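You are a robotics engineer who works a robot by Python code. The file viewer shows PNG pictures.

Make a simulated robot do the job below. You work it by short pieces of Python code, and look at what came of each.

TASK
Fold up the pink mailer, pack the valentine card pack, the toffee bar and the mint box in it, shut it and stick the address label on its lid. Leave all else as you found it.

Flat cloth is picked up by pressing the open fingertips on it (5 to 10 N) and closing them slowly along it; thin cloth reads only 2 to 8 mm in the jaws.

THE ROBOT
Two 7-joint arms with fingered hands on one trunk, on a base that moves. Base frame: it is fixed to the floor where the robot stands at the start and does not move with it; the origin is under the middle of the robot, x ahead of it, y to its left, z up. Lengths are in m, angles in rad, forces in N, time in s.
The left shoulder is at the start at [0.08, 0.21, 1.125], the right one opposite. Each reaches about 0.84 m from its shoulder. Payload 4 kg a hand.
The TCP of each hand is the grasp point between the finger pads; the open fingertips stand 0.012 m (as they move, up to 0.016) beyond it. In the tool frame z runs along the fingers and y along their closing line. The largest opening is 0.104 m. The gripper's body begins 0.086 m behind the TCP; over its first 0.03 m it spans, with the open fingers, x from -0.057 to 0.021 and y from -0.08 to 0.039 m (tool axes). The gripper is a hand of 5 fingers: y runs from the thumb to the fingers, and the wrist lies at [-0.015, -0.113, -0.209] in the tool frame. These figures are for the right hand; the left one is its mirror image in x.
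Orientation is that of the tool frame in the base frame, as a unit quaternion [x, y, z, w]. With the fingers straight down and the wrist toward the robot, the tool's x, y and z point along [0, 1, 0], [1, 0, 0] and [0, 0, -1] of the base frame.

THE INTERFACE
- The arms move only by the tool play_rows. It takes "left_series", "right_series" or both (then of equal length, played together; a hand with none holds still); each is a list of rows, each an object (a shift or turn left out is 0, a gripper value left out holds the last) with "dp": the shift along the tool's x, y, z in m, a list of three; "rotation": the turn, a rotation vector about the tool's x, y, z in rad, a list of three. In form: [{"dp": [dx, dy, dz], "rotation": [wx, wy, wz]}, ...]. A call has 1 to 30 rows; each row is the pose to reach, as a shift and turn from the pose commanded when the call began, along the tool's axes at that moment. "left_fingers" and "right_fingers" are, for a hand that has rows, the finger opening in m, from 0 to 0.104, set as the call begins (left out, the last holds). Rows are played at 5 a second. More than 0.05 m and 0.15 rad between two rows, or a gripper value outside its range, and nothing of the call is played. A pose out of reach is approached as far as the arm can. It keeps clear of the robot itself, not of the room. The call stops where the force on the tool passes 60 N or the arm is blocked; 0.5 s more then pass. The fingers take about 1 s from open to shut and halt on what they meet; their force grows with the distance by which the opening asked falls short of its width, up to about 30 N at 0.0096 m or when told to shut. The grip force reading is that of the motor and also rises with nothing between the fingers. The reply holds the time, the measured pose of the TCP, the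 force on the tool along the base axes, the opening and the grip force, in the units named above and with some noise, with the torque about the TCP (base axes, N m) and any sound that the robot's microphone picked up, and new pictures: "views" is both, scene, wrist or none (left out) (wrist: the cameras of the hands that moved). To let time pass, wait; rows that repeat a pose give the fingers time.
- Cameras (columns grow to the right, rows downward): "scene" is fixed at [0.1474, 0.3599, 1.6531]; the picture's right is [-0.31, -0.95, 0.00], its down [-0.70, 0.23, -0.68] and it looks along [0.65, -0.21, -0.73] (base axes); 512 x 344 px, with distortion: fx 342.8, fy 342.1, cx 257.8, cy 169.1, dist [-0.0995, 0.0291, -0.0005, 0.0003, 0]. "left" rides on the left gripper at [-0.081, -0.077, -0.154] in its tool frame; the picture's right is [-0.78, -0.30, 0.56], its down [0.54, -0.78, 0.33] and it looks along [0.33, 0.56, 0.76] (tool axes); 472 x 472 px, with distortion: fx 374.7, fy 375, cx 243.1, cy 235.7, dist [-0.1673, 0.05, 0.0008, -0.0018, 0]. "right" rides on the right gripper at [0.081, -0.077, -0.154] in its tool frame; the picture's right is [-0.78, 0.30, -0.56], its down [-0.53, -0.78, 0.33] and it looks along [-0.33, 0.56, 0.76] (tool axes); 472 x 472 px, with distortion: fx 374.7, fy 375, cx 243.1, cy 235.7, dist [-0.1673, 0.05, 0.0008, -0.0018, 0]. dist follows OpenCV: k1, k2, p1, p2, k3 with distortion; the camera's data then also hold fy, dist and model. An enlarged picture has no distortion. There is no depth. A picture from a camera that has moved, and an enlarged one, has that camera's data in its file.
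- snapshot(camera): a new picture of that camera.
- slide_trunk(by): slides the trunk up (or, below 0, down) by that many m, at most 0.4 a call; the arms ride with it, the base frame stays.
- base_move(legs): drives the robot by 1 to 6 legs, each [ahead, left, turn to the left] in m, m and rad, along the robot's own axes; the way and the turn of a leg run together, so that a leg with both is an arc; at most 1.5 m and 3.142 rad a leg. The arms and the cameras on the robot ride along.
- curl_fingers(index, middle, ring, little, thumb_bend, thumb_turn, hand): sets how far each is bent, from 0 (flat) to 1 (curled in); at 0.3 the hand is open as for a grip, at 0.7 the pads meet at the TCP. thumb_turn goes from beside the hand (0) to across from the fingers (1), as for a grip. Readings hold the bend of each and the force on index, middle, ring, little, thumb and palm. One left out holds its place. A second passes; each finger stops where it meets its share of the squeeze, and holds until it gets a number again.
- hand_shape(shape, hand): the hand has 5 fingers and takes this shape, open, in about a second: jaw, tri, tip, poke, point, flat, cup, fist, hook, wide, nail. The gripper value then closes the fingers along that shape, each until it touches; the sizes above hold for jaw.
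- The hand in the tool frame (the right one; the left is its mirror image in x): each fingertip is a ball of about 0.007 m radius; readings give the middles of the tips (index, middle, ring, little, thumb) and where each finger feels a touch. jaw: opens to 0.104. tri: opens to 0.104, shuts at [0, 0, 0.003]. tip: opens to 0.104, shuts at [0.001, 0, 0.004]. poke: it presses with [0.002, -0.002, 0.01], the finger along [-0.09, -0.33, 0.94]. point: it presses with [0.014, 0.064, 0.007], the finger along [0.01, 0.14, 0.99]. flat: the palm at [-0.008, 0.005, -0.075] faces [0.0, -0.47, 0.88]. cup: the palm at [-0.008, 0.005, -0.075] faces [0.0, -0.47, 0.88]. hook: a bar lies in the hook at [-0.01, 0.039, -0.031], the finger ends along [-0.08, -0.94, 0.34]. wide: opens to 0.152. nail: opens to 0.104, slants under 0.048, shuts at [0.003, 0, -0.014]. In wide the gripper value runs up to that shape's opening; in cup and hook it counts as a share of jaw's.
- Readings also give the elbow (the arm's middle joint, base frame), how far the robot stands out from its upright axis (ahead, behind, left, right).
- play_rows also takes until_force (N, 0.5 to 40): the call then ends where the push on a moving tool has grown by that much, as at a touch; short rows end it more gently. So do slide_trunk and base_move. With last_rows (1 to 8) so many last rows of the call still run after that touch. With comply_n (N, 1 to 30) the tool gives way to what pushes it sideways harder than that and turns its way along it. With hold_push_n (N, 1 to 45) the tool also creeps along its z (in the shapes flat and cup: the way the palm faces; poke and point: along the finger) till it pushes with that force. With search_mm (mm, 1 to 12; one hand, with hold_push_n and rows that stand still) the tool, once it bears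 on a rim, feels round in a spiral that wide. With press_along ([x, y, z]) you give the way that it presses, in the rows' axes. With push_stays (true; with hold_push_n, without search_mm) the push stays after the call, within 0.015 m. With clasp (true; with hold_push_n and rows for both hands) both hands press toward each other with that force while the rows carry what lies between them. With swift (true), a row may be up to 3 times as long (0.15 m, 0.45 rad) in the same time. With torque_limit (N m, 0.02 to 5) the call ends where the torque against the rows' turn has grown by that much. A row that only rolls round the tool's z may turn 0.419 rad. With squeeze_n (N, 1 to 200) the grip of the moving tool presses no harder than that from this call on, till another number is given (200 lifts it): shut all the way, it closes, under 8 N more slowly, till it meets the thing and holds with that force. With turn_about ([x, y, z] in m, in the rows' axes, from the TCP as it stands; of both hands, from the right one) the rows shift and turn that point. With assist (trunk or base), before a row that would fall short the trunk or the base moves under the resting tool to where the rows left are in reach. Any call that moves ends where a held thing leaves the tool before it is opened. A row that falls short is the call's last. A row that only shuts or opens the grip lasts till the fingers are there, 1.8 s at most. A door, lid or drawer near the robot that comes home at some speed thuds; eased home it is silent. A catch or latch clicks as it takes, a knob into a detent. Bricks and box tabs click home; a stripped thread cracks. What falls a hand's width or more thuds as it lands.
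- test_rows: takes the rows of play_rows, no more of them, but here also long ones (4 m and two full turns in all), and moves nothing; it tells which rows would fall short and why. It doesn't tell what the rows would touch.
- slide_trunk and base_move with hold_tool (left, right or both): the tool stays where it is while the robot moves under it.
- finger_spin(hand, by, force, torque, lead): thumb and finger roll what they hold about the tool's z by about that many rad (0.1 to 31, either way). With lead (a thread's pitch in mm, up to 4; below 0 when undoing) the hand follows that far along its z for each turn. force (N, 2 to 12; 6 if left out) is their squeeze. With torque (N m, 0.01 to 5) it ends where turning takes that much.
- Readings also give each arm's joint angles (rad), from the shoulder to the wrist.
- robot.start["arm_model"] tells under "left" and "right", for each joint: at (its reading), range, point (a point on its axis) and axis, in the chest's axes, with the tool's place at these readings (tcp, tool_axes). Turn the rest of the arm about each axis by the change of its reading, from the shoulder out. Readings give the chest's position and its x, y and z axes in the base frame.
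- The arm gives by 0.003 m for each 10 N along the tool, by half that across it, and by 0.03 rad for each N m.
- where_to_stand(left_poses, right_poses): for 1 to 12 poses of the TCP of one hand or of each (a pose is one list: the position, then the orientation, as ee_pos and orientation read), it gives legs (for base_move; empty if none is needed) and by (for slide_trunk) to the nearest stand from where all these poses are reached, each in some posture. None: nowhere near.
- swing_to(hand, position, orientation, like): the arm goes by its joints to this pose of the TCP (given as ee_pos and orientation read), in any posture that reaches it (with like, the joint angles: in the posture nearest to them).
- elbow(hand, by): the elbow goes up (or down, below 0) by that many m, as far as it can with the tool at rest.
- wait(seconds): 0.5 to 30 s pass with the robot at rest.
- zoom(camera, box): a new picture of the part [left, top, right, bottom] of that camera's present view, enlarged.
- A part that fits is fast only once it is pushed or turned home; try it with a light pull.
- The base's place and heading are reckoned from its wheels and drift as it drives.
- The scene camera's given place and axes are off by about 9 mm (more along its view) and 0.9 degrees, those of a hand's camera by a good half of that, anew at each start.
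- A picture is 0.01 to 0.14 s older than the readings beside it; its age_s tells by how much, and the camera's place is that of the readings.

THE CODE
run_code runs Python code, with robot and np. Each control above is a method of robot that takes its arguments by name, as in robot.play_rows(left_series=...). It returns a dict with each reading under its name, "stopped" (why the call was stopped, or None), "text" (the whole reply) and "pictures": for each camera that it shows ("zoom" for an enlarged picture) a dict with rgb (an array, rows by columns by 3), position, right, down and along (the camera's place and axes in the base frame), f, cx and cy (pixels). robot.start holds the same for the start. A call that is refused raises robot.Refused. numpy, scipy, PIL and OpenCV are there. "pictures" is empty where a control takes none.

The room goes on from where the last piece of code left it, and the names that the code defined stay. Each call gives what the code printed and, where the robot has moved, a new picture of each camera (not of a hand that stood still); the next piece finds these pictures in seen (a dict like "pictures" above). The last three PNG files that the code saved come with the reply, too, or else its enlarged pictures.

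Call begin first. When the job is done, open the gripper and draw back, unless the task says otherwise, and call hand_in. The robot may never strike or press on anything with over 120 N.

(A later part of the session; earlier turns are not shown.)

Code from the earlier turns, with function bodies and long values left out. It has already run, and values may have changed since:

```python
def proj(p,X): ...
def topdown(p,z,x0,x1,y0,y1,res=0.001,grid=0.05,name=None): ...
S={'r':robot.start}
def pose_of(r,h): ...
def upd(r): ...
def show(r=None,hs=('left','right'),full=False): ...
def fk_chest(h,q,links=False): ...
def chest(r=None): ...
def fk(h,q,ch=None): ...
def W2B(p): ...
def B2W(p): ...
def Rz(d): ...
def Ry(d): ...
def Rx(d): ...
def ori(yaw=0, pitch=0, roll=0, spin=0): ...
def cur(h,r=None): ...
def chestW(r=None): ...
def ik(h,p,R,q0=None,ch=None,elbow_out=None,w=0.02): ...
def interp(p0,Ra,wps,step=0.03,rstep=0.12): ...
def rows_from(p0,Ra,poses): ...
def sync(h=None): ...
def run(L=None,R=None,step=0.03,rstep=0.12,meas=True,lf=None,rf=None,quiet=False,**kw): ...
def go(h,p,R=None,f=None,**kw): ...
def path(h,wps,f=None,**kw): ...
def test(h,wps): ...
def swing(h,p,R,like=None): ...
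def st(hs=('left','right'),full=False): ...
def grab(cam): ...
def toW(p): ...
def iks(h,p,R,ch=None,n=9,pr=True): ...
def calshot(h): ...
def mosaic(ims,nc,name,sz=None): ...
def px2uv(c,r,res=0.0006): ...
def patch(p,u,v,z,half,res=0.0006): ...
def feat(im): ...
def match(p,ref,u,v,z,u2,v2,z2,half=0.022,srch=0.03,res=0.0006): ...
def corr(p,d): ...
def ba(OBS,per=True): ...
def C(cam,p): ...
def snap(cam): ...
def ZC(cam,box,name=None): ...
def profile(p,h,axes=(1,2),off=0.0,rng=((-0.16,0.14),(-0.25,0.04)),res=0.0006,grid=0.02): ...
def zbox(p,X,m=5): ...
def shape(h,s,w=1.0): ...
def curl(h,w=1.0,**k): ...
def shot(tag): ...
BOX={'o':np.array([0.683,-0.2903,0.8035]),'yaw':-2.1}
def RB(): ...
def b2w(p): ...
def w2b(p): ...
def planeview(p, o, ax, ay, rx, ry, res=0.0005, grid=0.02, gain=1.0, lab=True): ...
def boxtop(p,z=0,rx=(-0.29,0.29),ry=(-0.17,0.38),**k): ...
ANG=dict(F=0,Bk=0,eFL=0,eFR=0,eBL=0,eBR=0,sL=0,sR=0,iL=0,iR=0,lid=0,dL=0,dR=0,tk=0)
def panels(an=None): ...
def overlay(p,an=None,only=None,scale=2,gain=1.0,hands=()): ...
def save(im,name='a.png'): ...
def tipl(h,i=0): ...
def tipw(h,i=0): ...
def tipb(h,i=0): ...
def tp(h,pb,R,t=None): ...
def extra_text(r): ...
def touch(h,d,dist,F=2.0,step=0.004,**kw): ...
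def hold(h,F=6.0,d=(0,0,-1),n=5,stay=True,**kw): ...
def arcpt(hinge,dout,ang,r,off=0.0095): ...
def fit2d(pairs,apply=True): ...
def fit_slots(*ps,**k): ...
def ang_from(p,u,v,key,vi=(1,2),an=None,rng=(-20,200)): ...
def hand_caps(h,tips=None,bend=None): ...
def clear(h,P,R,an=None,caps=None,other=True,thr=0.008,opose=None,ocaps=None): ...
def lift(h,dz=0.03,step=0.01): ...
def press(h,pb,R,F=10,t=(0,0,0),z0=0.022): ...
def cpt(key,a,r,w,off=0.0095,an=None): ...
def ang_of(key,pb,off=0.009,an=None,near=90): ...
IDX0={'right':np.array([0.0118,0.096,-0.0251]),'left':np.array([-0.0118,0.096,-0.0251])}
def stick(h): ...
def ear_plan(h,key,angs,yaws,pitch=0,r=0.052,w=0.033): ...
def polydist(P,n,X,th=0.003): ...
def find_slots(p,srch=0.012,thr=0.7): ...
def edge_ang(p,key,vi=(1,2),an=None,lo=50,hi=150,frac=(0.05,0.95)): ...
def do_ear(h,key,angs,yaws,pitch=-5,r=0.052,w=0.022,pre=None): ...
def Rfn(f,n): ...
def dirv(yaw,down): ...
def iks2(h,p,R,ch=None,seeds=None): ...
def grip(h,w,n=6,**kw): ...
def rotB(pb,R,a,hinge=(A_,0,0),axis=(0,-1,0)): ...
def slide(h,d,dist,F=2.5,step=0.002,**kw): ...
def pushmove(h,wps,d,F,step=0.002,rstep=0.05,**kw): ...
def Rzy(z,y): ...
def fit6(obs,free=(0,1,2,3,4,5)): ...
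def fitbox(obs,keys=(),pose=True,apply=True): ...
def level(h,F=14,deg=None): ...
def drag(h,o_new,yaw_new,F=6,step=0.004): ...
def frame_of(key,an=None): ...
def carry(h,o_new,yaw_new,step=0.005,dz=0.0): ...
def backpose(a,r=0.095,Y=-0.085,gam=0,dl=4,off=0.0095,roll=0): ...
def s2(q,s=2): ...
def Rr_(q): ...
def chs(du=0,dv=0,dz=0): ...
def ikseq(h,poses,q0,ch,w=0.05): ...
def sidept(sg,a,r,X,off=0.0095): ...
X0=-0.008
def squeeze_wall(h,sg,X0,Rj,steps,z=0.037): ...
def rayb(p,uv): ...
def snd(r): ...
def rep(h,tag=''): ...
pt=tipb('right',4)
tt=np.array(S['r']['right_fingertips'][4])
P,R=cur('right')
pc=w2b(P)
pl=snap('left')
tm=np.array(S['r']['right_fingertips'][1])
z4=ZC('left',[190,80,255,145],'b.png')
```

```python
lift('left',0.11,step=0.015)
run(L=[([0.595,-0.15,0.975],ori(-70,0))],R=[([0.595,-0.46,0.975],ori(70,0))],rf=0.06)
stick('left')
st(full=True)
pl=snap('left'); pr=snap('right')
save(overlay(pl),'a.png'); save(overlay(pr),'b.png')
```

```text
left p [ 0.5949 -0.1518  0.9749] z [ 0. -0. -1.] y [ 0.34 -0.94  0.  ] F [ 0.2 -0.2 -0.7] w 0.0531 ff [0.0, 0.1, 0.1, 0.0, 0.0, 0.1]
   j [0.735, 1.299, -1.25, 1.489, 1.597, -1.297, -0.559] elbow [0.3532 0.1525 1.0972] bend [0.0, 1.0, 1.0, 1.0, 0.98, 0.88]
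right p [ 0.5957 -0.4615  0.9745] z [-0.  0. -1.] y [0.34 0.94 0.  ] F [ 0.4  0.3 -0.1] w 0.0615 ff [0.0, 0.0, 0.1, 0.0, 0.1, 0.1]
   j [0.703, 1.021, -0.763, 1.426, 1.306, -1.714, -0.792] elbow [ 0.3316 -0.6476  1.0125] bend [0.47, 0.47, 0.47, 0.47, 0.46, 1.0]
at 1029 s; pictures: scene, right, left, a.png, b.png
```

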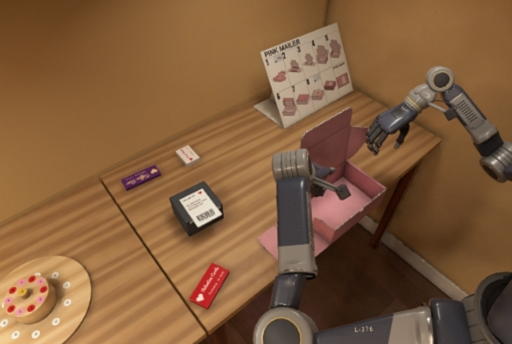

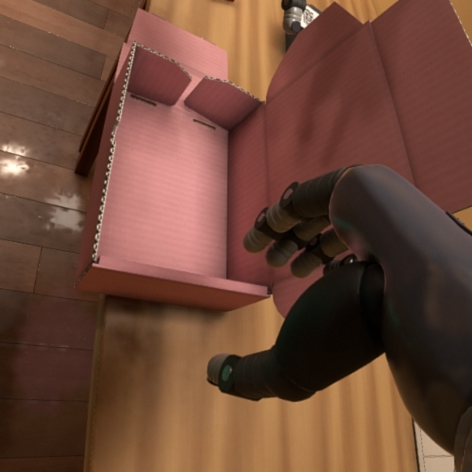

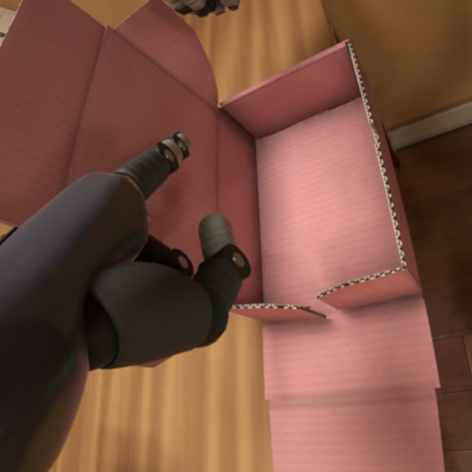

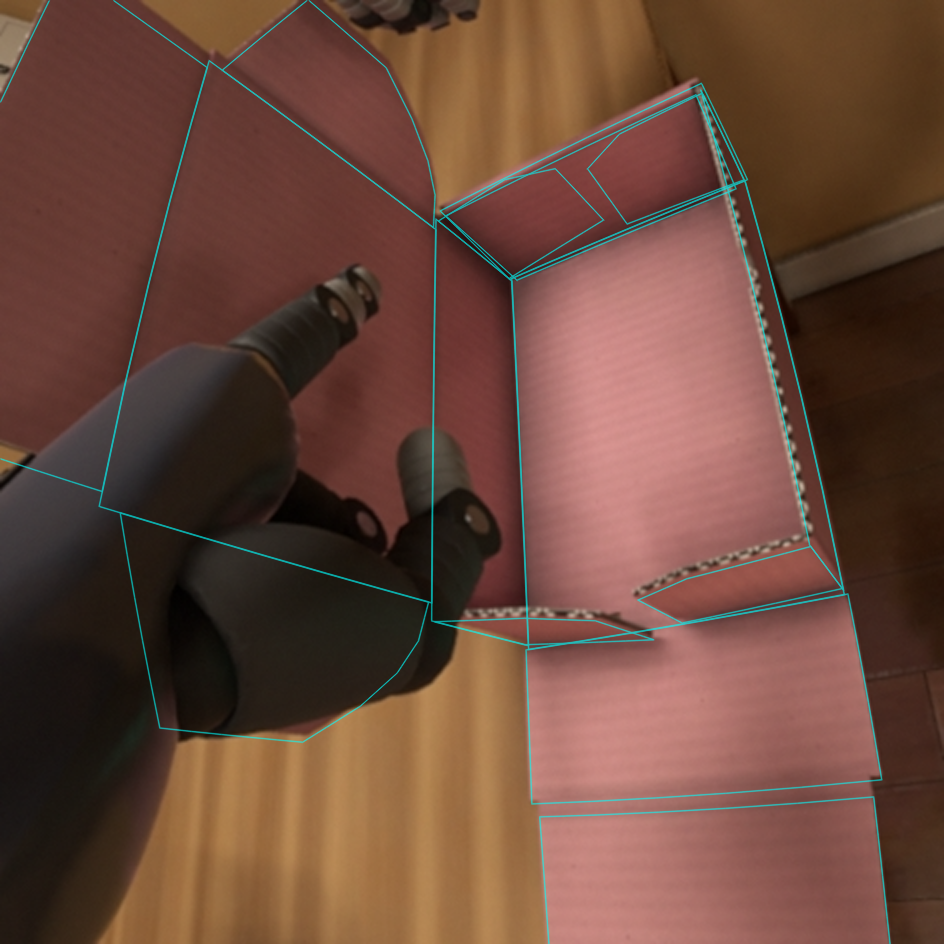

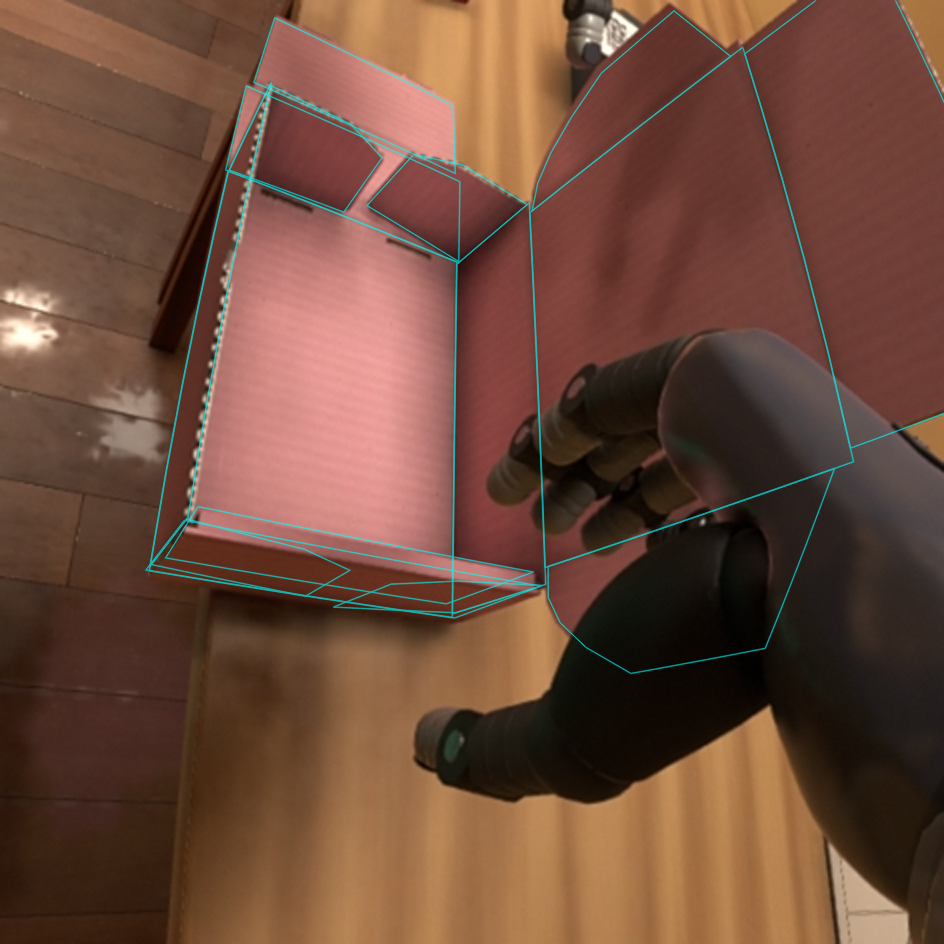

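```python
fitbox([(pl,(880,775),2,('sL',2)),(pl,(532,797),2,('sL',1)),(pl,(846,588),2,('sL',3)),(pr,(274,18),2,('iL',2)),(pr,(454,104),2,('iL',1)),(pr,(150,579),2,('sR',3)),(pr,(456,622),2,('sR',0)),(pr,(741,42),2,('lid',1)),(pl,(214,52),2,('lid',2))],keys=('Bk',))
print(BOX)
TL=IDX0['left']
print(clear('right',*tp('right',[-0.008,-0.046,0.0125],ori(90,0),(0,0,0)),other=False,thr=0.012))
ws=[tp('left',[-0.12,0.26,0.09],ori(-40,15),TL),tp('left',[-0.105,0.258,-0.013],ori(-30,23),TL)]
print(test('left',ws))
ikseq('left',ws,S['r']['left_joint angles'],chestW())
```

```text
o [ 0.6068 -0.306   0.8015] yaw 1.1 {'Bk': 86.5} res [-0.1 -1.3 -0.5  1.2 -0.4 -0.2 -0.3  0.7 -0.8  1.4 -0.9 -1.5  0.4 -0.4 -1.9  0.6 -0.   0.4]
{'o': array([ 0.6068, -0.306 ,  0.8015]), 'yaw': np.float64(1.087398224470646)}
[('base', 'index3', -1), ('base', 'middle3', 0), ('base', 'ring3', 4), ('base', 'thumb3', 0), ('iR', 'thumb1', 8), ('iR', 'thumb2', 8), ('iR', 'thumb3', 10), ('table', 'index3', 2), ('table', 'middle3', 3), ('table', 'ring3', 7), ('table', 'thumb3', 3)]
every row is in reach
left fingertips at the last pose, as now bent (base frame): [[0.486, 0.123, 0.79], [0.382, 0.162, 0.777], [0.38, 0.178, 0.782], [0.38, 0.19, 0.785], [0.423, 0.128, 0.764]]
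   [ 1.38 -0.04 -0.48  1.99  0.93 -1.82 -1.27] elbow [ 0.14 -0.08  0.88] err 0.000 0.000
   [ 1.43 -0.3  -0.38  1.7   0.94 -1.48 -1.69] elbow [ 0.13 -0.16  0.9 ] err 0.000 0.000
at 1029 s; pictures: scene
```

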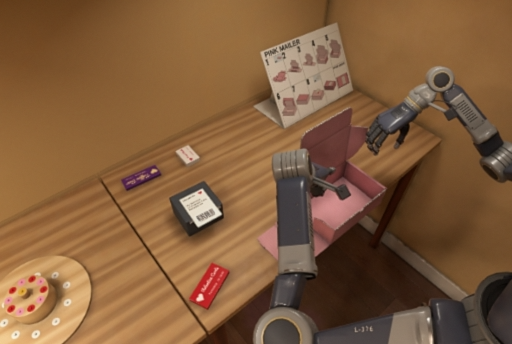

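```python
go('right',*tp('right',[-0.008,-0.044,0.16],ori(90,0),(0,0,0)))
press('right',[-0.008,-0.044],ori(90,0),F=15)
st('right')
RsL=ori(-40,23)
ws=[tp('left',[-0.12,0.265,0.09],ori(-48,15),TL),tp('left',[-0.105,0.265,-0.014],RsL,TL)]
print(test('left',ws))
path('left',ws)
st(full=True); print(tipb('left'))
go('left',*tp('left',[-0.078,0.243,-0.015],RsL,TL),step=0.01)
r=touch('left',[1,-0.2,0],0.022,F=1.5,step=0.003)
print(tipb('left'),S['r']['left_finger forces'],S['r']['left_bend']); st('left')
```

```text
None 
right p [ 0.5963 -0.3484  0.8142] z [ 0.01  0.01 -1.  ] y [-0.01  1.    0.01] F [-0.8 -1.1 17.1] w 0.0606 ff [4.4, 3.9, 0.1, 0.0, 8.4, 0.0]
every row is in reach
left fingertips at the last pose, as now bent (base frame): [[0.484, 0.129, 0.79], [0.388, 0.185, 0.776], [0.389, 0.201, 0.781], [0.391, 0.213, 0.784], [0.423, 0.145, 0.763]]
left p [0.4455 0.0153 0.7284] z [ 0.3  -0.24 -0.92] y [ 0.71 -0.58  0.39] F [-0.1  0.1 -0.5] w 0.0531 ff [0.0, 0.0, 0.1, 0.0, 0.0, 0.1]
   j [1.854, 1.044, -2.318, 1.567, 2.552, -0.456, -1.946] elbow [0.0636 0.1965 1.0435] bend [0.0, 1.0, 1.0, 1.0, 0.98, 0.88]
right p [ 0.5962 -0.3485  0.8143] z [ 0.01  0.01 -1.  ] y [-0.01  1.    0.01] F [-3.  -1.9 14.8] w 0.0596 ff [0.9, 6.9, 0.1, 0.0, 7.2, 0.0]
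   j [0.447, 0.845, -0.937, 1.121, 1.26, -1.44, -1.223] elbow [ 0.3407 -0.5854  0.9723] bend [0.47, 0.47, 0.47, 0.47, 0.47, 1.0]
[-0.1025  0.2634 -0.0095]
STOPPED: stopped in row 8 (left hand): the force on the tool changed by as much as was asked; the commanded pose now lies on the row's line, as far along as the tool got
stopped in row 8 (left hand): the force on the tool changed by as much as was asked; the commanded pose now lies on the row's line, as far along as the tool got
[-0.0606  0.2367 -0.0082] [1.4, 0.0, 0.0, 0.0, 0.0, 0.0] [0.0, 1.0, 1.0, 1.0, 0.98, 0.88]
left p [ 0.486  -0.0088  0.7247] z [ 0.31 -0.24 -0.92] y [ 0.72 -0.58  0.39] F [-2.2 -0.  -0.9] w 0.056 ff [1.4, 0.0, 0.0, 0.0, 0.0, 0.0]
at 1043 s; pictures: scene, right, left
```

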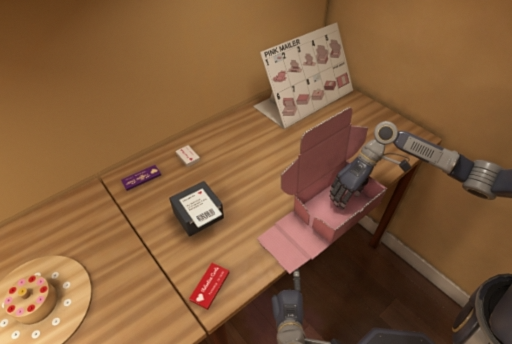

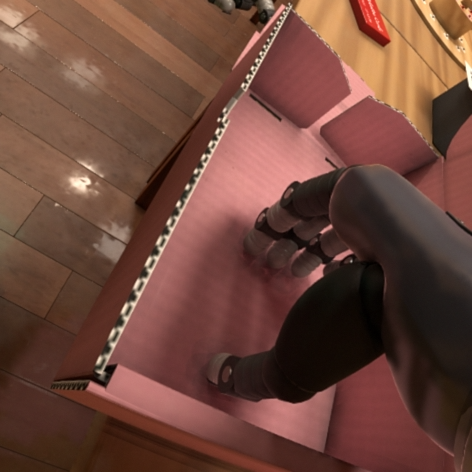

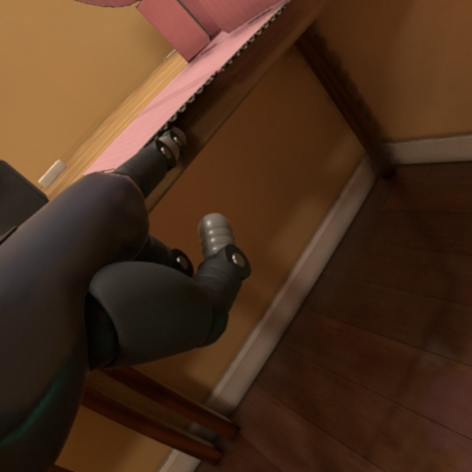

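```python
ws=[tp('left',p,RsL,TL) for p in ([-0.0645,0.238,-0.013],[-0.0635,0.238,0.006],[-0.059,0.238,0.020])]
path('left',ws,step=0.005); rep0=lambda h: print(tipb(h),S['r'][h+'_finger forces'],S['r'][h+'_bend'],S['r'][h+'_joint angles'])
rep0('left')
if tipb('left')[2]>0.009:
    path('left',[tp('left',[-0.038,0.236,0.032],RsL,TL)],step=0.006); rep0('left')
spec=[(25,-0.032,-42,23),(35,-0.028,-45,23),(45,-0.022,-50,22),(55,-0.016,-55,20),(65,-0.012,-60,18)]
ws=[tp('left',sidept(1,a,0.118,X),ori(y,p),TL) for a,X,y,p in spec]
for w,s in zip(ws,spec): print(s,clear('left',*w,an={'sL':s[0],'iL':0},thr=0.01))
print(test('left',ws)); st('right')
```

```text
[-0.0606  0.2364  0.0256] [1.0, 0.0, 0.0, 0.0, 0.0, 0.0] [0.0, 1.0, 1.0, 1.0, 0.98, 0.88] [1.686, 1.082, -2.236, 1.637, 2.464, -0.326, -1.707]
[-0.0333  0.2372  0.0317] [0.8, 0.1, 0.1, 0.0, 0.0, 0.1] [0.0, 1.0, 1.0, 1.0, 0.98, 0.88] [1.597, 1.114, -2.194, 1.634, 2.464, -0.29, -1.639]
(25, -0.032, -42, 23) [('iL', 'index1', -10), ('iL', 'index2', -9), ('iL', 'index3', 1)]
(35, -0.028, -45, 23) [('iL', 'index1', -4), ('iL', 'index2', -2), ('iL', 'index3', 2)]
(45, -0.022, -50, 22) [('iL', 'index1', 3), ('iL', 'index2', 4), ('iL', 'index3', 3)]
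(55, -0.016, -55, 20) [('iL', 'index1', 9), ('iL', 'index2', 8), ('iL', 'index3', 3)]
(65, -0.012, -60, 18) [('iL', 'index3', 3)]
every row is in reach
left fingertips at the last pose, as now bent (base frame): [[0.606, 0.08, 0.916], [0.53, 0.165, 0.904], [0.536, 0.179, 0.909], [0.542, 0.189, 0.912], [0.547, 0.116, 0.886]]
right p [ 0.598  -0.3489  0.8138] z [ 0.01  0.   -1.  ] y [-0.02  1.    0.  ] F [-0.  -1.5 15.7] w 0.0591 ff [5.7, 1.2, 0.0, 0.1, 9.1, 0.0]
at 1047 s; pictures: scene, left
```

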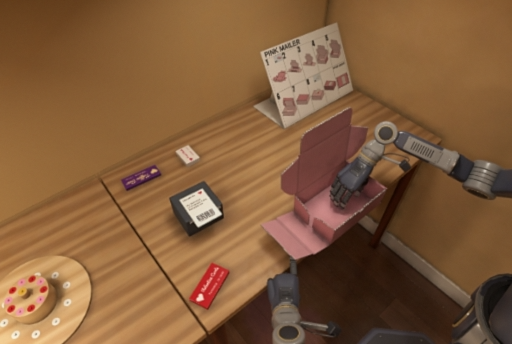

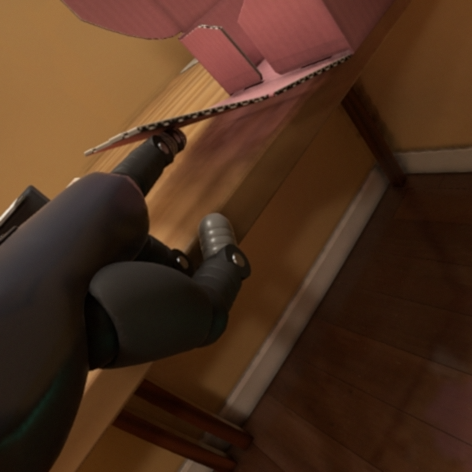

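```python
r=upd(robot.elbow(hand='left',by=-0.09)); print(r['stopped']); rep0('left'); print(B2W(r['left_elbow']))
path('left',ws,step=0.008,rstep=0.06); rep0('left')
ws=[tp('left',sidept(1,a,0.12,X),ori(y,p),TL) for a,X,y,p in [(75,-0.008,-66,12),(86,-0.005,-72,5)]]
spec=[(15,-76,0),(30,-78,-5),(45,-80,-10)]
ws+=[tp('left',cpt('iL',a,0.045,0.078,an={'sL':90}),ori(y,p),TL) for a,y,p in spec]
for w,s in zip(ws[2:],spec): print(s,clear('left',*w,an={'sL':90,'iL':s[0]},thr=0.01))
print(test('left',ws)); st(full=True)
pr=snap('right'); save(overlay(pr,an={'sL':69,'iL':3}),'b.png')
```

```text
None
[-0.0325  0.2438  0.0246] [0.5, 0.0, 0.0, 0.1, 0.0, 0.0] [0.05, 1.0, 1.0, 1.0, 0.98, 0.88] [1.838, 0.761, -1.953, 1.637, 1.686, -0.649, -1.203]
[0.0773 0.1463 0.9694]
[-0.0221  0.17    0.1109] [0.8, 0.1, 0.0, 0.0, 0.0, 0.1] [0.0, 1.0, 1.0, 1.0, 0.98, 0.88] [1.328, 1.019, -1.644, 1.555, 1.834, -0.883, -1.094]
(15, -76, 0) [('iL', 'index3', -4)]
(30, -78, -5) [('iL', 'index3', -2)]
(45, -80, -10) [('iL', 'index3', 0)]
every row is in reach
left fingertips at the last pose, as now bent (base frame): [[0.641, 0.004, 0.917], [0.61, 0.096, 0.969], [0.622, 0.104, 0.975], [0.633, 0.111, 0.979], [0.603, 0.055, 0.933]]
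left p [ 0.5561 -0.0519  0.8511] z [ 0.16 -0.26 -0.95] y [ 0.49 -0.82  0.31] F [0.3 0.8 0.1] w 0.056 ff [0.8, 0.1, 0.0, 0.0, 0.0, 0.1]
   j [1.328, 1.019, -1.644, 1.555, 1.834, -0.883, -1.094] elbow [0.1954 0.2008 1.0268] bend [0.0, 1.0, 1.0, 1.0, 0.98, 0.88]
right p [ 0.5983 -0.3489  0.8138] z [ 0.01  0.   -1.  ] y [-0.01  1.    0.  ] F [-0.1 -0.4 15.6] w 0.059 ff [5.5, 1.3, 0.1, 0.0, 9.2, 0.0]
   j [0.443, 0.846, -0.937, 1.119, 1.258, -1.442, -1.223] elbow [ 0.3417 -0.5842  0.9755] bend [0.48, 0.48, 0.47, 0.47, 0.47, 0.99]
at 1053 s; pictures: scene, left, b.png
```

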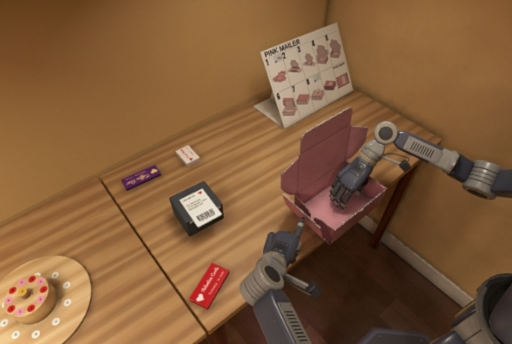

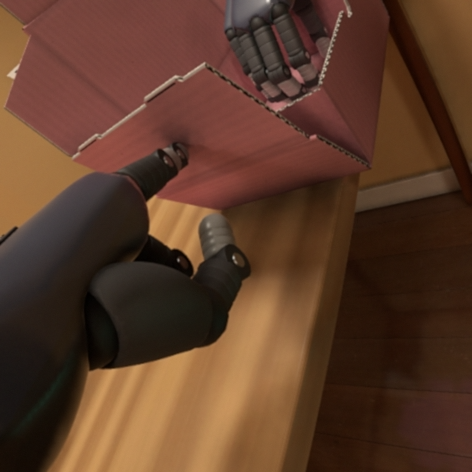

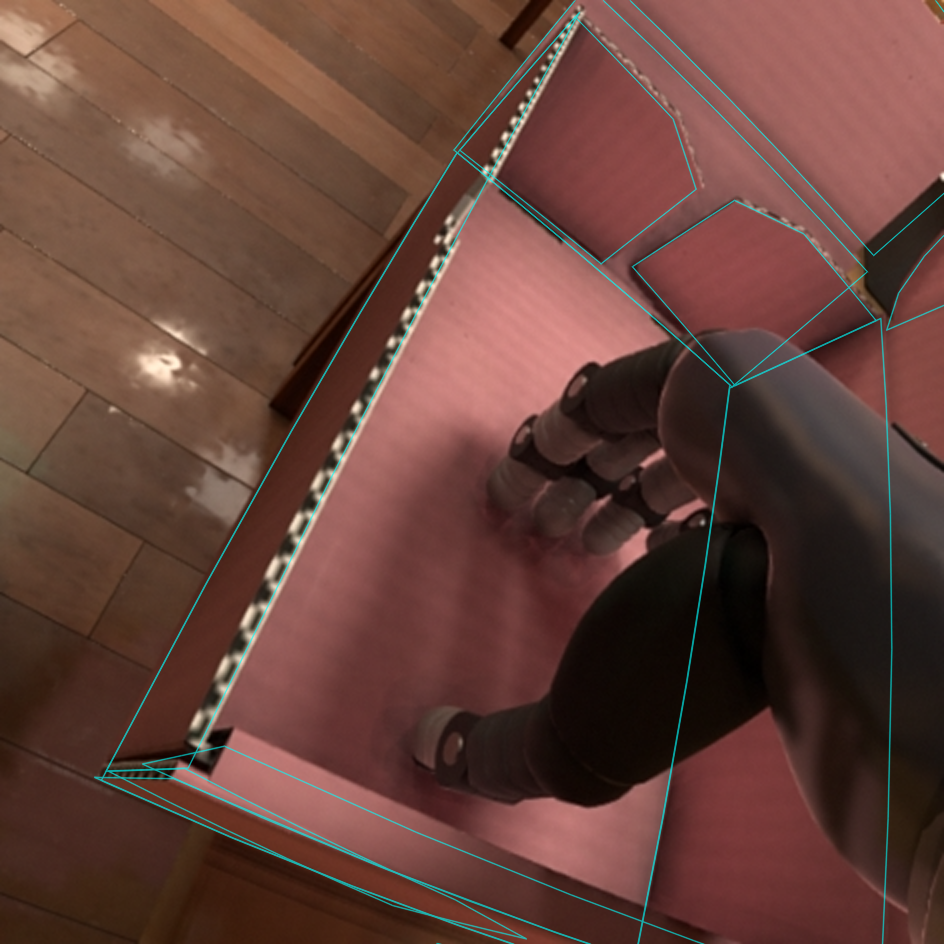

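```python
path('left',ws,step=0.006,rstep=0.06); rep0('left')
p1=snap('right')
spec=[(60,-82,-15),(75,-84,-20),(90,-86,-24),(105,-88,-28),(120,-88,-32)]
ws=[tp('left',cpt('iL',a,0.045,0.076,an={'sL':90}),ori(y,p),TL) for a,y,p in spec]
for w,s in zip(ws,spec): print(s,clear('left',*w,an={'sL':90,'iL':s[0]},thr=0.01))
print(test('left',ws))
save(overlay(p1,an={'sL':90,'iL':45}),'a.png')
```

```text
[-0.0043  0.1002  0.1112] [2.6, 0.0, 0.0, 0.0, 0.0, 0.0] [0.1, 1.0, 1.0, 1.0, 0.98, 0.88] [0.709, 1.454, -1.583, 1.347, 1.796, -1.19, -0.806]
(60, -82, -15) [('iL', 'index3', 1)]
(75, -84, -20) [('iL', 'index3', -1)]
(90, -86, -24) [('iL', 'index3', -4)]
(105, -88, -28) [('iL', 'index2', 10), ('iL', 'index3', -6)]
(120, -88, -32) [('iL', 'index2', 6), ('iL', 'index3', -8)]
every row is in reach
left fingertips at the last pose, as now bent (base frame): [[0.658, -0.011, 0.863], [0.642, 0.057, 0.945], [0.656, 0.061, 0.951], [0.668, 0.065, 0.955], [0.623, 0.032, 0.9]]
at 1058 s; pictures: scene, left, a.png
```

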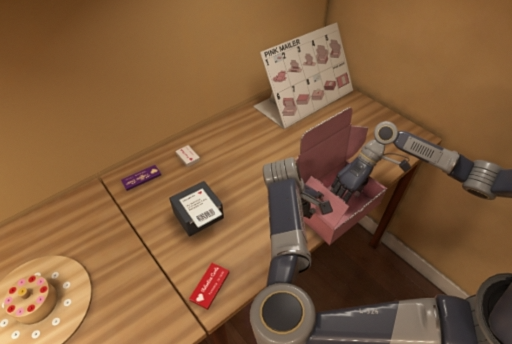

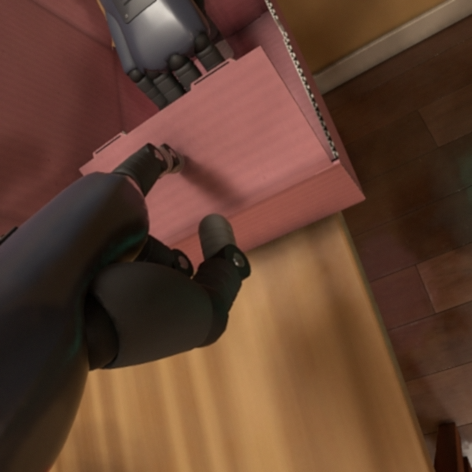

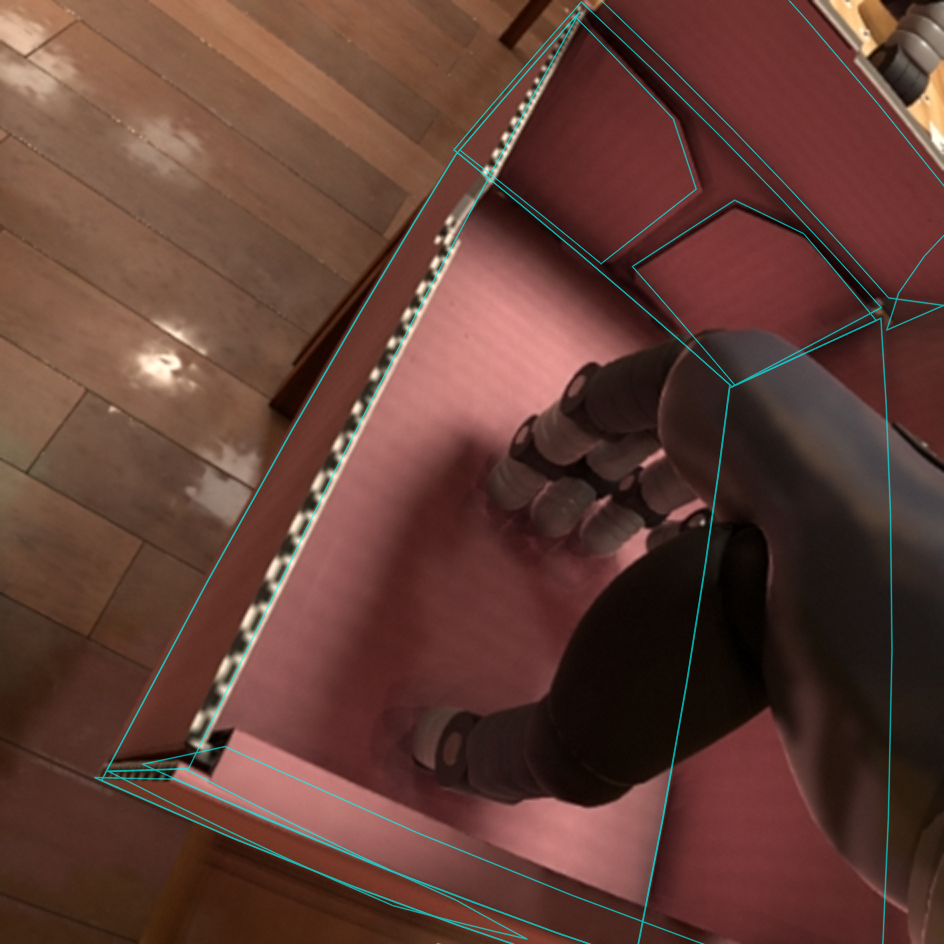

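```python
path('left',ws,step=0.006,rstep=0.06); rep0('left')
p1=snap('right'); save(overlay(p1,an={'sL':90,'iL':115},only=['sL','iL','base']),'a.png')
path('left',[tp('left',[-0.005,0.075,0.10],ori(-86,-22),TL),tp('left',[-0.01,0.10,0.17],ori(-86,-10),TL),tp('left',[-0.01,0.14,0.19],ori(-88,0),(0,0,0))],step=0.012,rstep=0.08)
shape('left','jaw',1.5); grip('left',0.05,n=6)
st(full=True)
ANG.update(sL=63,iL=70)
pl=snap('left'); save(overlay(pl),'b.png')
```

```text
[0.0084 0.0603 0.0639] [1.7, 0.1, 0.0, 0.0, 0.0, 0.0] [0.0, 1.0, 1.0, 1.0, 0.98, 0.88] [0.342, 1.56, -1.745, 1.124, 1.696, -1.346, -0.75]
left p [ 0.5924 -0.1653  0.9914] z [-0.  0. -1.] y [ 0.06 -1.   -0.  ] F [-0.6  0.4  0.5] w 0.0496 ff [0.0, 0.1, 0.0, 0.0, 0.0, 0.0]
   j [0.665, 1.499, -1.424, 1.33, 1.957, -1.278, -0.901] elbow [0.3742 0.1472 1.1586] bend [0.51, 0.51, 0.51, 0.5, 0.51, 1.0]
right p [ 0.5983 -0.3492  0.8138] z [ 0.01  0.   -1.  ] y [-0.01  1.    0.  ] F [-0.6  0.2 16.8] w 0.0594 ff [4.9, 1.4, 0.0, 0.1, 9.7, 0.1]
   j [0.447, 0.843, -0.946, 1.117, 1.26, -1.433, -1.227] elbow [ 0.3401 -0.5832  0.9778] bend [0.48, 0.47, 0.47, 0.47, 0.47, 0.99]
at 1069 s; pictures: scene, left, a.png, b.png
```

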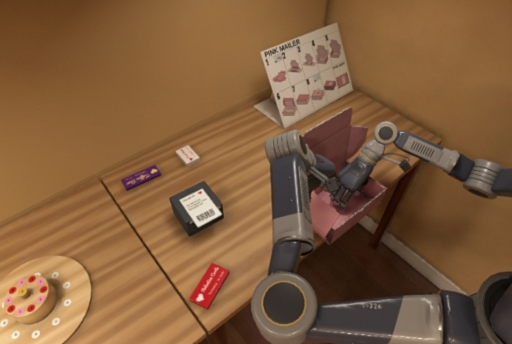

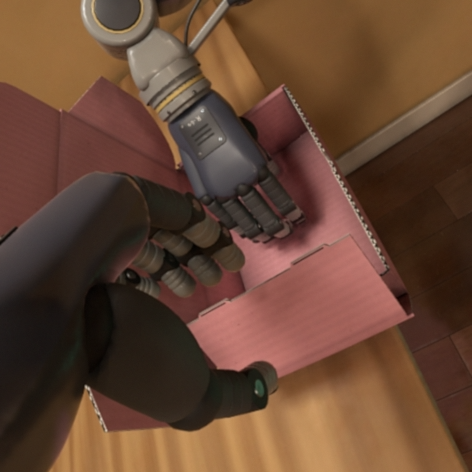

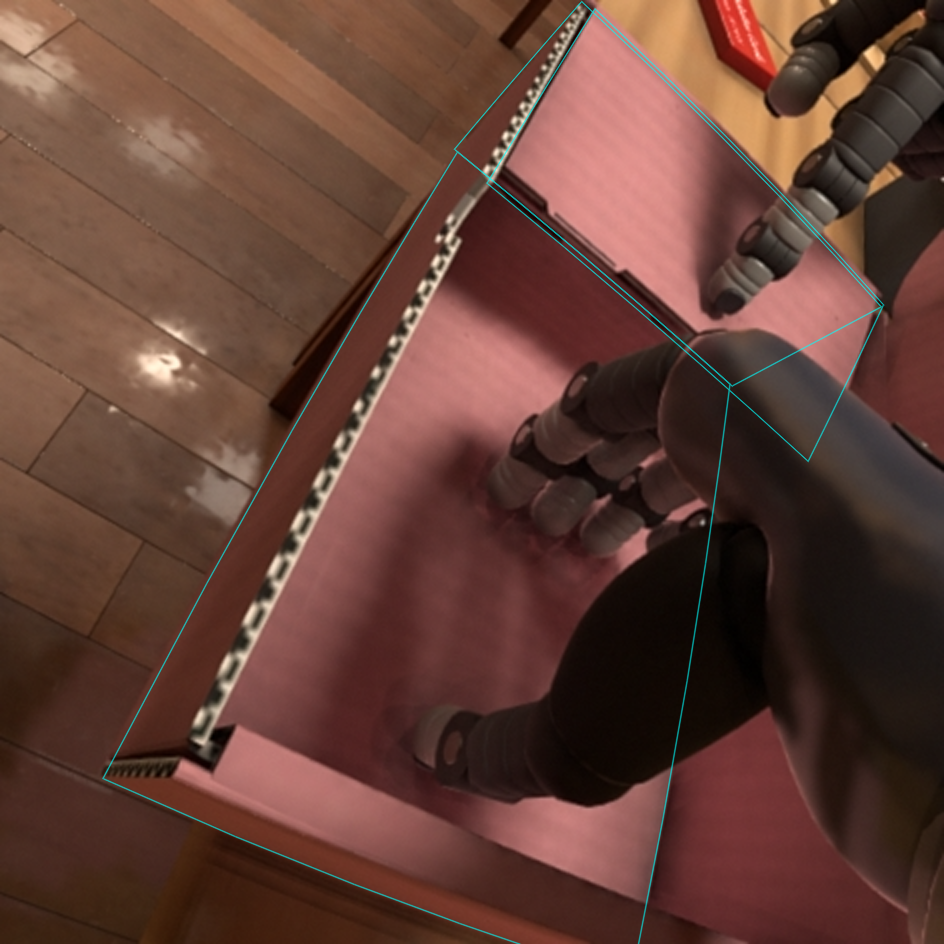

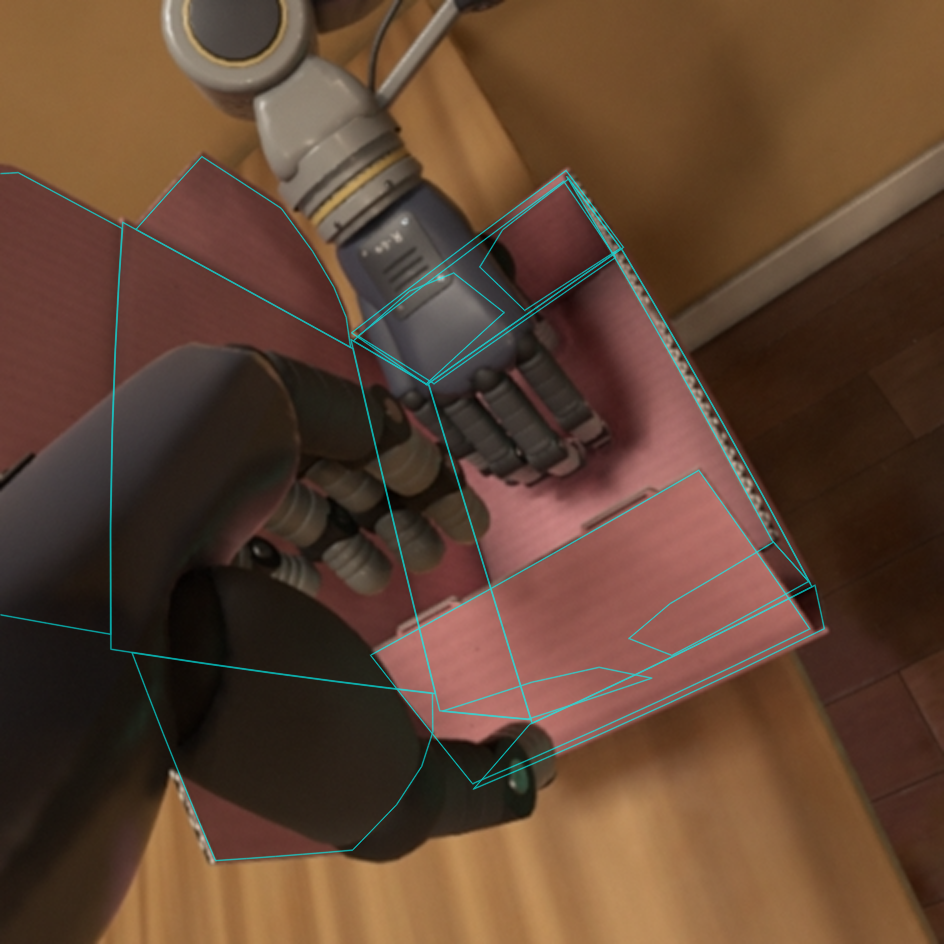

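```python
tf=np.array(S['r']['left_fingertips']); TmL=tf[1].copy(); TmL[0]=0; print(tf)
RjL=ori(-90,0)
pts=[([X0,0.115,0.135],63,71),([X0,0.105,0.122],66,72),([X0,0.085,0.108],80,75),([X0,0.069,0.093],90,82),([X0,0.066,0.075],90,100),([X0,0.066,0.05],90,126),([X0,0.066,0.033],90,138)]
ws=[tp('left',p,RjL,TmL) for p,_,_ in pts]
for w,(p,s,i) in zip(ws,pts): print(p,[c for c in clear('left',*w,an={'sL':s,'iL':i},thr=0.008) if c[0]!='iL'])
print(test('left',ws))
path('left',ws[:1],step=0.015)
path('left',ws[1:5],step=0.005); rep('left')
path('left',ws[5:],step=0.005); rep('left')
squeeze_wall('left',1,X0,ori(-90,-2),[(0.042,0.100),(0.034,0.104),(0.026,0.108)],z=0.034)
pr=snap('right'); save(overlay(pr,an={'sL':90,'iL':160},only=['sL','iL','base']),'b.png')
```

```text
[[-0.0057  0.033   0.0039]
 [ 0.0117  0.0321  0.0043]
 [ 0.0274  0.0327  0.0001]
 [ 0.0427  0.0353 -0.0122]
 [-0.0004 -0.0313  0.0028]]
[-0.008, 0.115, 0.135] []
[-0.008, 0.105, 0.122] []
[-0.008, 0.085, 0.108] []
[-0.008, 0.069, 0.093] []
[-0.008, 0.066, 0.075] [('sL', 'thumb3', 3)]
[-0.008, 0.066, 0.05] [('eFL', 'thumb3', 3), ('sL', 'thumb3', 3)]
[-0.008, 0.066, 0.033] [('eFL', 'thumb3', 3), ('sL', 'thumb3', 3)]
every row is in reach
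left fingertips at the last pose, as now bent (base frame): [[0.638, -0.021, 0.834], [0.654, -0.015, 0.834], [0.669, -0.01, 0.838], [0.684, -0.007, 0.85], [0.62, 0.041, 0.835]]
 [0.004  0.0697 0.0762] [-0.0075  0.1353  0.0772] [0.0, 1.5, 0.0, 0.0, 0.4, 0.0] 0.0499 [-0.1  0.   2.3] []
 [0.0044 0.0637 0.0324] [-0.0074  0.1316  0.0333] [0.0, 2.1, 0.1, 0.0, 0.0, 0.0] 0.051 [ 0.2 -1.5  2.2] []
0.042 [0.0029 0.0718 0.028 ] [-0.0083  0.1261  0.0312] [1.5, 0.7, 0.2, 0.0, 5.6, 0.0] 0.041 [0.7 2.3 1.7] []
0.034 [0.002  0.0783 0.0293] [-0.0086  0.1265  0.0322] [1.2, 0.1, 0.2, 0.2, 2.0, 0.0] 0.0345 [-0.8  0.8  1. ] []
0.026 [0.0035 0.0897 0.0304] [-0.0066  0.1275  0.0322] [1.2, 0.6, 0.1, 0.1, 2.2, 0.0] 0.0248 [-1.3  1.   0.8] []
at 1081 s; pictures: scene, left, b.png
```

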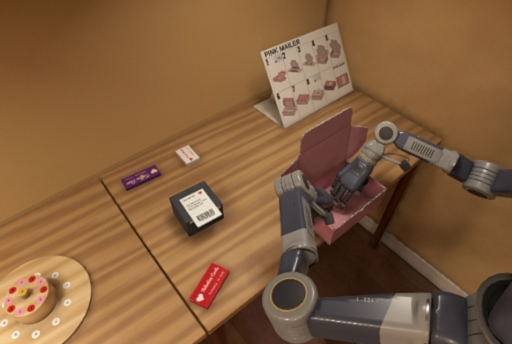

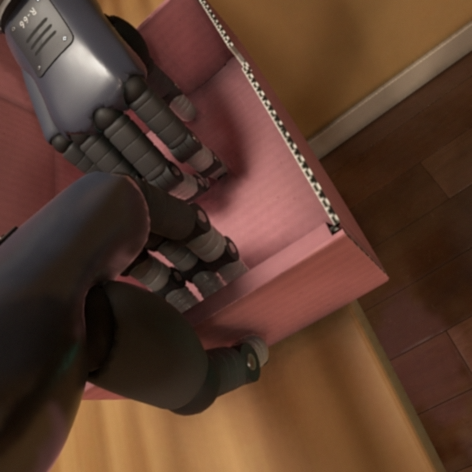

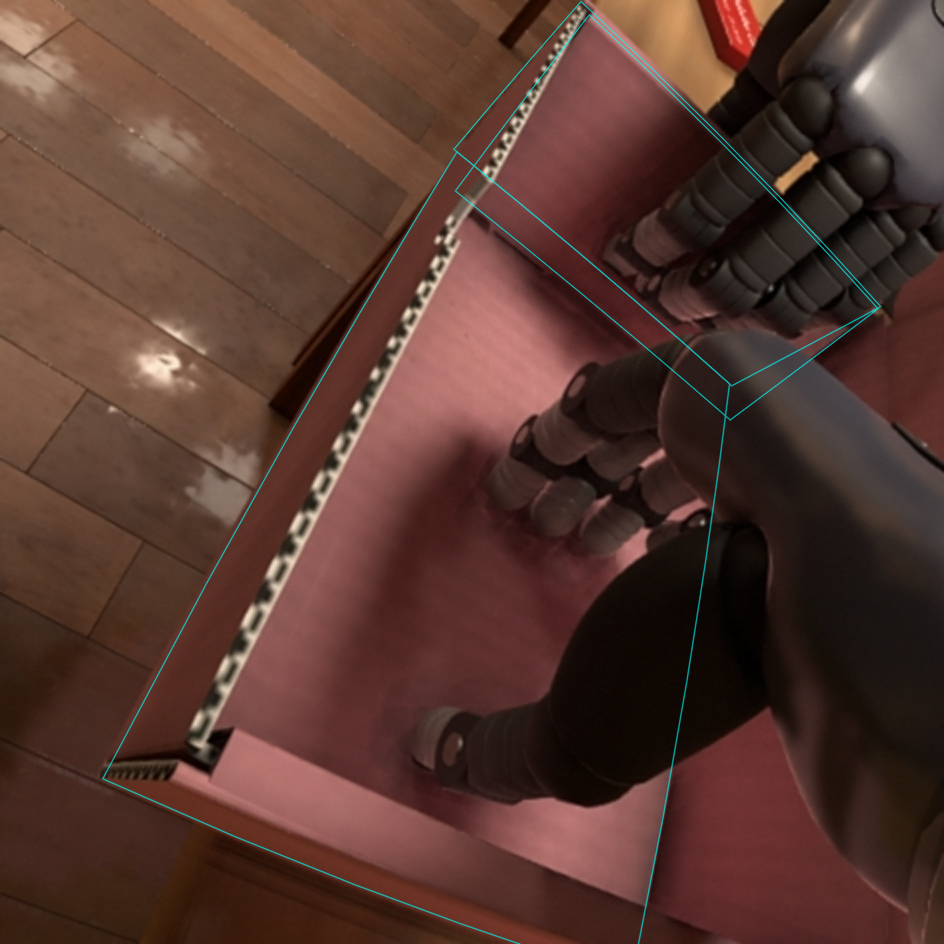

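```python
squeeze_wall('left',1,X0,ori(-90,-2),[(0.016,0.111),(0.0,0.1125)],z=0.033)
for pit,Y in ((2,0.1135),(6,0.115),(9,0.116)):
    r=path('left',[tp('left',[X0,Y,0.034],ori(-90,pit),(0,0,0))]*3,step=0.004,rstep=0.04); rep('left',pit)
    if r['left_width']<0.0085: break
st('right')
z4=ZC('right',[225,75,295,145],'a.png')
save(np.clip(z4['rgb'].astype(float)*2.0,0,255).astype(np.uint8),'a.png')
```

```text
0.016 [0.0033 0.0945 0.0295] [-0.0069  0.1253  0.032 ] [9.4, 4.9, 2.1, 0.0, 16.4, 0.1] 0.02 [ 1.3 -0.   1.9] []
heard: click, click
0.0 [0.0049 0.1054 0.0299] [-0.007   0.1237  0.0334] [12.1, 6.7, 0.6, 0.0, 22.5, 0.1] 0.013 [1.1 3.5 2.2] ['heard: click, click']
2 [0.0035 0.1043 0.0308] [-0.0089  0.1227  0.0313] [11.1, 5.8, 1.0, 0.7, 23.4, 0.0] 0.0121 [ 2.   4.9 -0.5] []
6 [0.0006 0.1025 0.0328] [-0.0093  0.1216  0.0314] [9.8, 5.9, 2.2, 1.6, 23.8, 0.1] 0.0121 [ 2.   5.2 -3.9] []
9 [0.0011 0.1026 0.0337] [-0.0087  0.1217  0.0311] [9.8, 6.8, 2.7, 2.6, 24.4, 0.0] 0.0122 [-0.5  2.7 -4.6] []
right p [ 0.5974 -0.3499  0.8151] z [ 0.    0.01 -1.  ] y [-0.02  1.    0.01] F [-0.5 -0.9 14.2] w 0.06 ff [6.0, 1.8, 0.0, 0.0, 6.5, 0.0]
at 1086 s; pictures: scene, left, a.png
```

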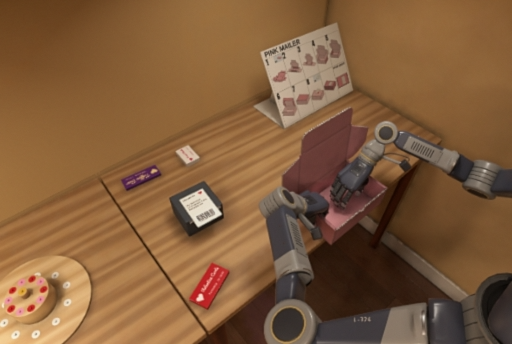

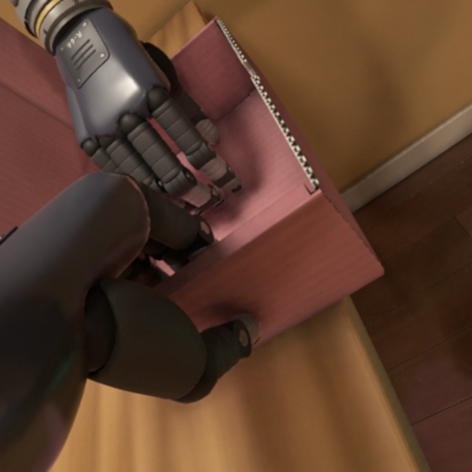

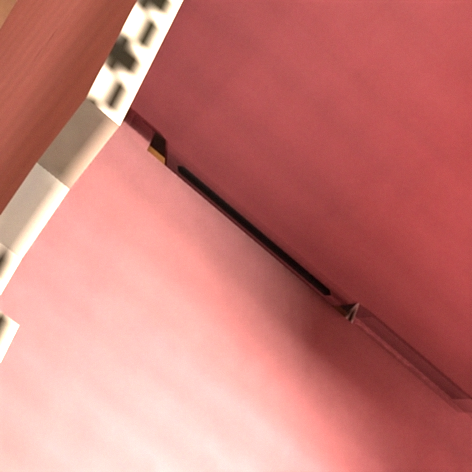

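```python
for pit,Y,z in ((3,0.115,0.033),(-3,0.115,0.032)):
    r=path('left',[tp('left',[X0,Y,z],ori(-90,pit),(0,0,0))]*3,step=0.004,rstep=0.04); rep('left',pit)
for w in (0.013,0.02,0.035):
    r=grip('left',w,n=4); rep('left',w)
st('right')
z4=ZC('right',[225,75,295,145],'a.png')
save(np.clip(z4['rgb'].astype(float)*2.0,0,255).astype(np.uint8),'a.png')
```

```text
3 [0.0043 0.1042 0.0319] [-0.0083  0.1229  0.0313] [9.5, 6.7, 2.6, 0.7, 21.4, 0.0] 0.0116 [-1.   1.9 -3.7] []
-3 [0.0019 0.1039 0.0319] [-0.0101  0.1231  0.0328] [11.0, 7.4, 2.3, 0.1, 22.4, 0.0] 0.0093 [-0.4  1.2  1.2] []
0.013 [0.0019 0.1013 0.034 ] [-0.0074  0.124   0.0341] [0.3, 0.7, 0.3, 0.0, 1.0, 0.0] 0.0135 [-0.4 -1.  -0.5] ['heard: click, click']
0.02 [0.0034 0.0956 0.0312] [-0.008   0.1306  0.0348] [0.1, 0.0, 0.0, 0.0, 0.0, 0.1] 0.0202 [-1.   0.9  0.5] []
0.035 [0.003  0.0883 0.0311] [-0.0077  0.1384  0.0348] [0.0, 0.1, 0.1, 0.1, 0.0, 0.0] 0.0355 [0.2 1.2 0.3] []
right p [ 0.5978 -0.3502  0.815 ] z [ 0.01  0.01 -1.  ] y [-0.01  1.    0.01] F [-0.7 -0.6 14.4] w 0.06 ff [4.9, 1.3, 0.0, 0.0, 8.0, 0.0]
at 1092 s; pictures: scene, left, a.png
```

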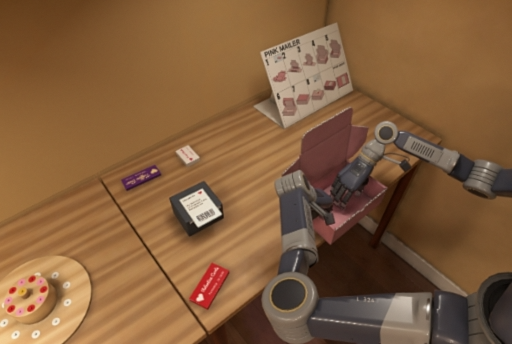

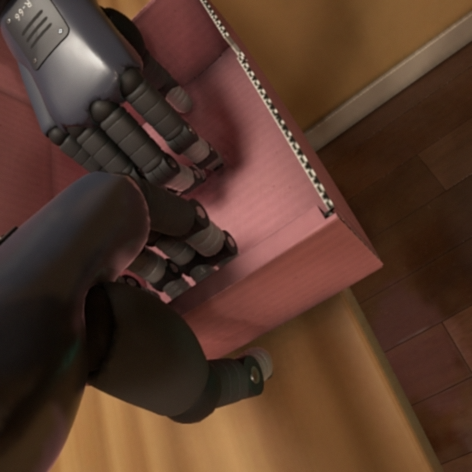

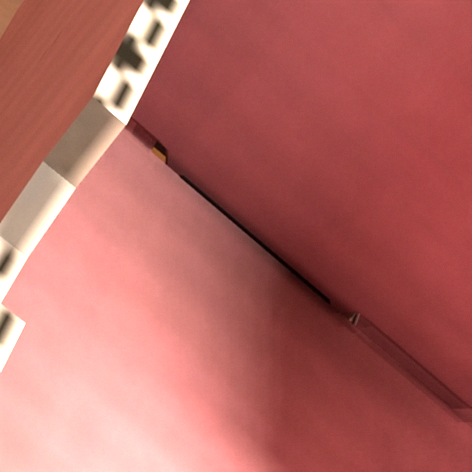

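```python
ANG.update(sL=90,iL=180,eFL=90,eFR=90,eBL=90,eBR=90)
lift('right',0.09,step=0.015)
grip('right',0.035,n=4)
path('right',[tp('right',[-0.008,-0.114,0.10],ori(90,0),(0,0,0)),tp('right',[-0.008,-0.114,0.052],ori(90,0),(0,0,0))],step=0.015)
go('left',*tp('left',[-0.008,0.114,0.052],ori(-90,0),(0,0,0)),step=0.01)
st()
pl=snap('left'); pr=snap('right')
save(overlay(pl),'a.png'); save(overlay(pr),'b.png')
```

```text
left p [ 0.5968 -0.1908  0.8537] z [ 0.  0. -1.] y [ 0.02 -1.   -0.  ] F [ 0.9 -0.3 -0.3] w 0.0355 ff [0.0, 0.0, 0.0, 0.1, 0.1, 0.0]
right p [ 0.6021 -0.4194  0.8535] z [ 0.  0. -1.] y [-0.02  1.    0.  ] F [-0.7 -0.1  0.4] w 0.0361 ff [0.0, 0.0, 0.0, 0.0, 0.0, 0.0]
at 1099 s; pictures: scene, right, left, a.png, b.png
```

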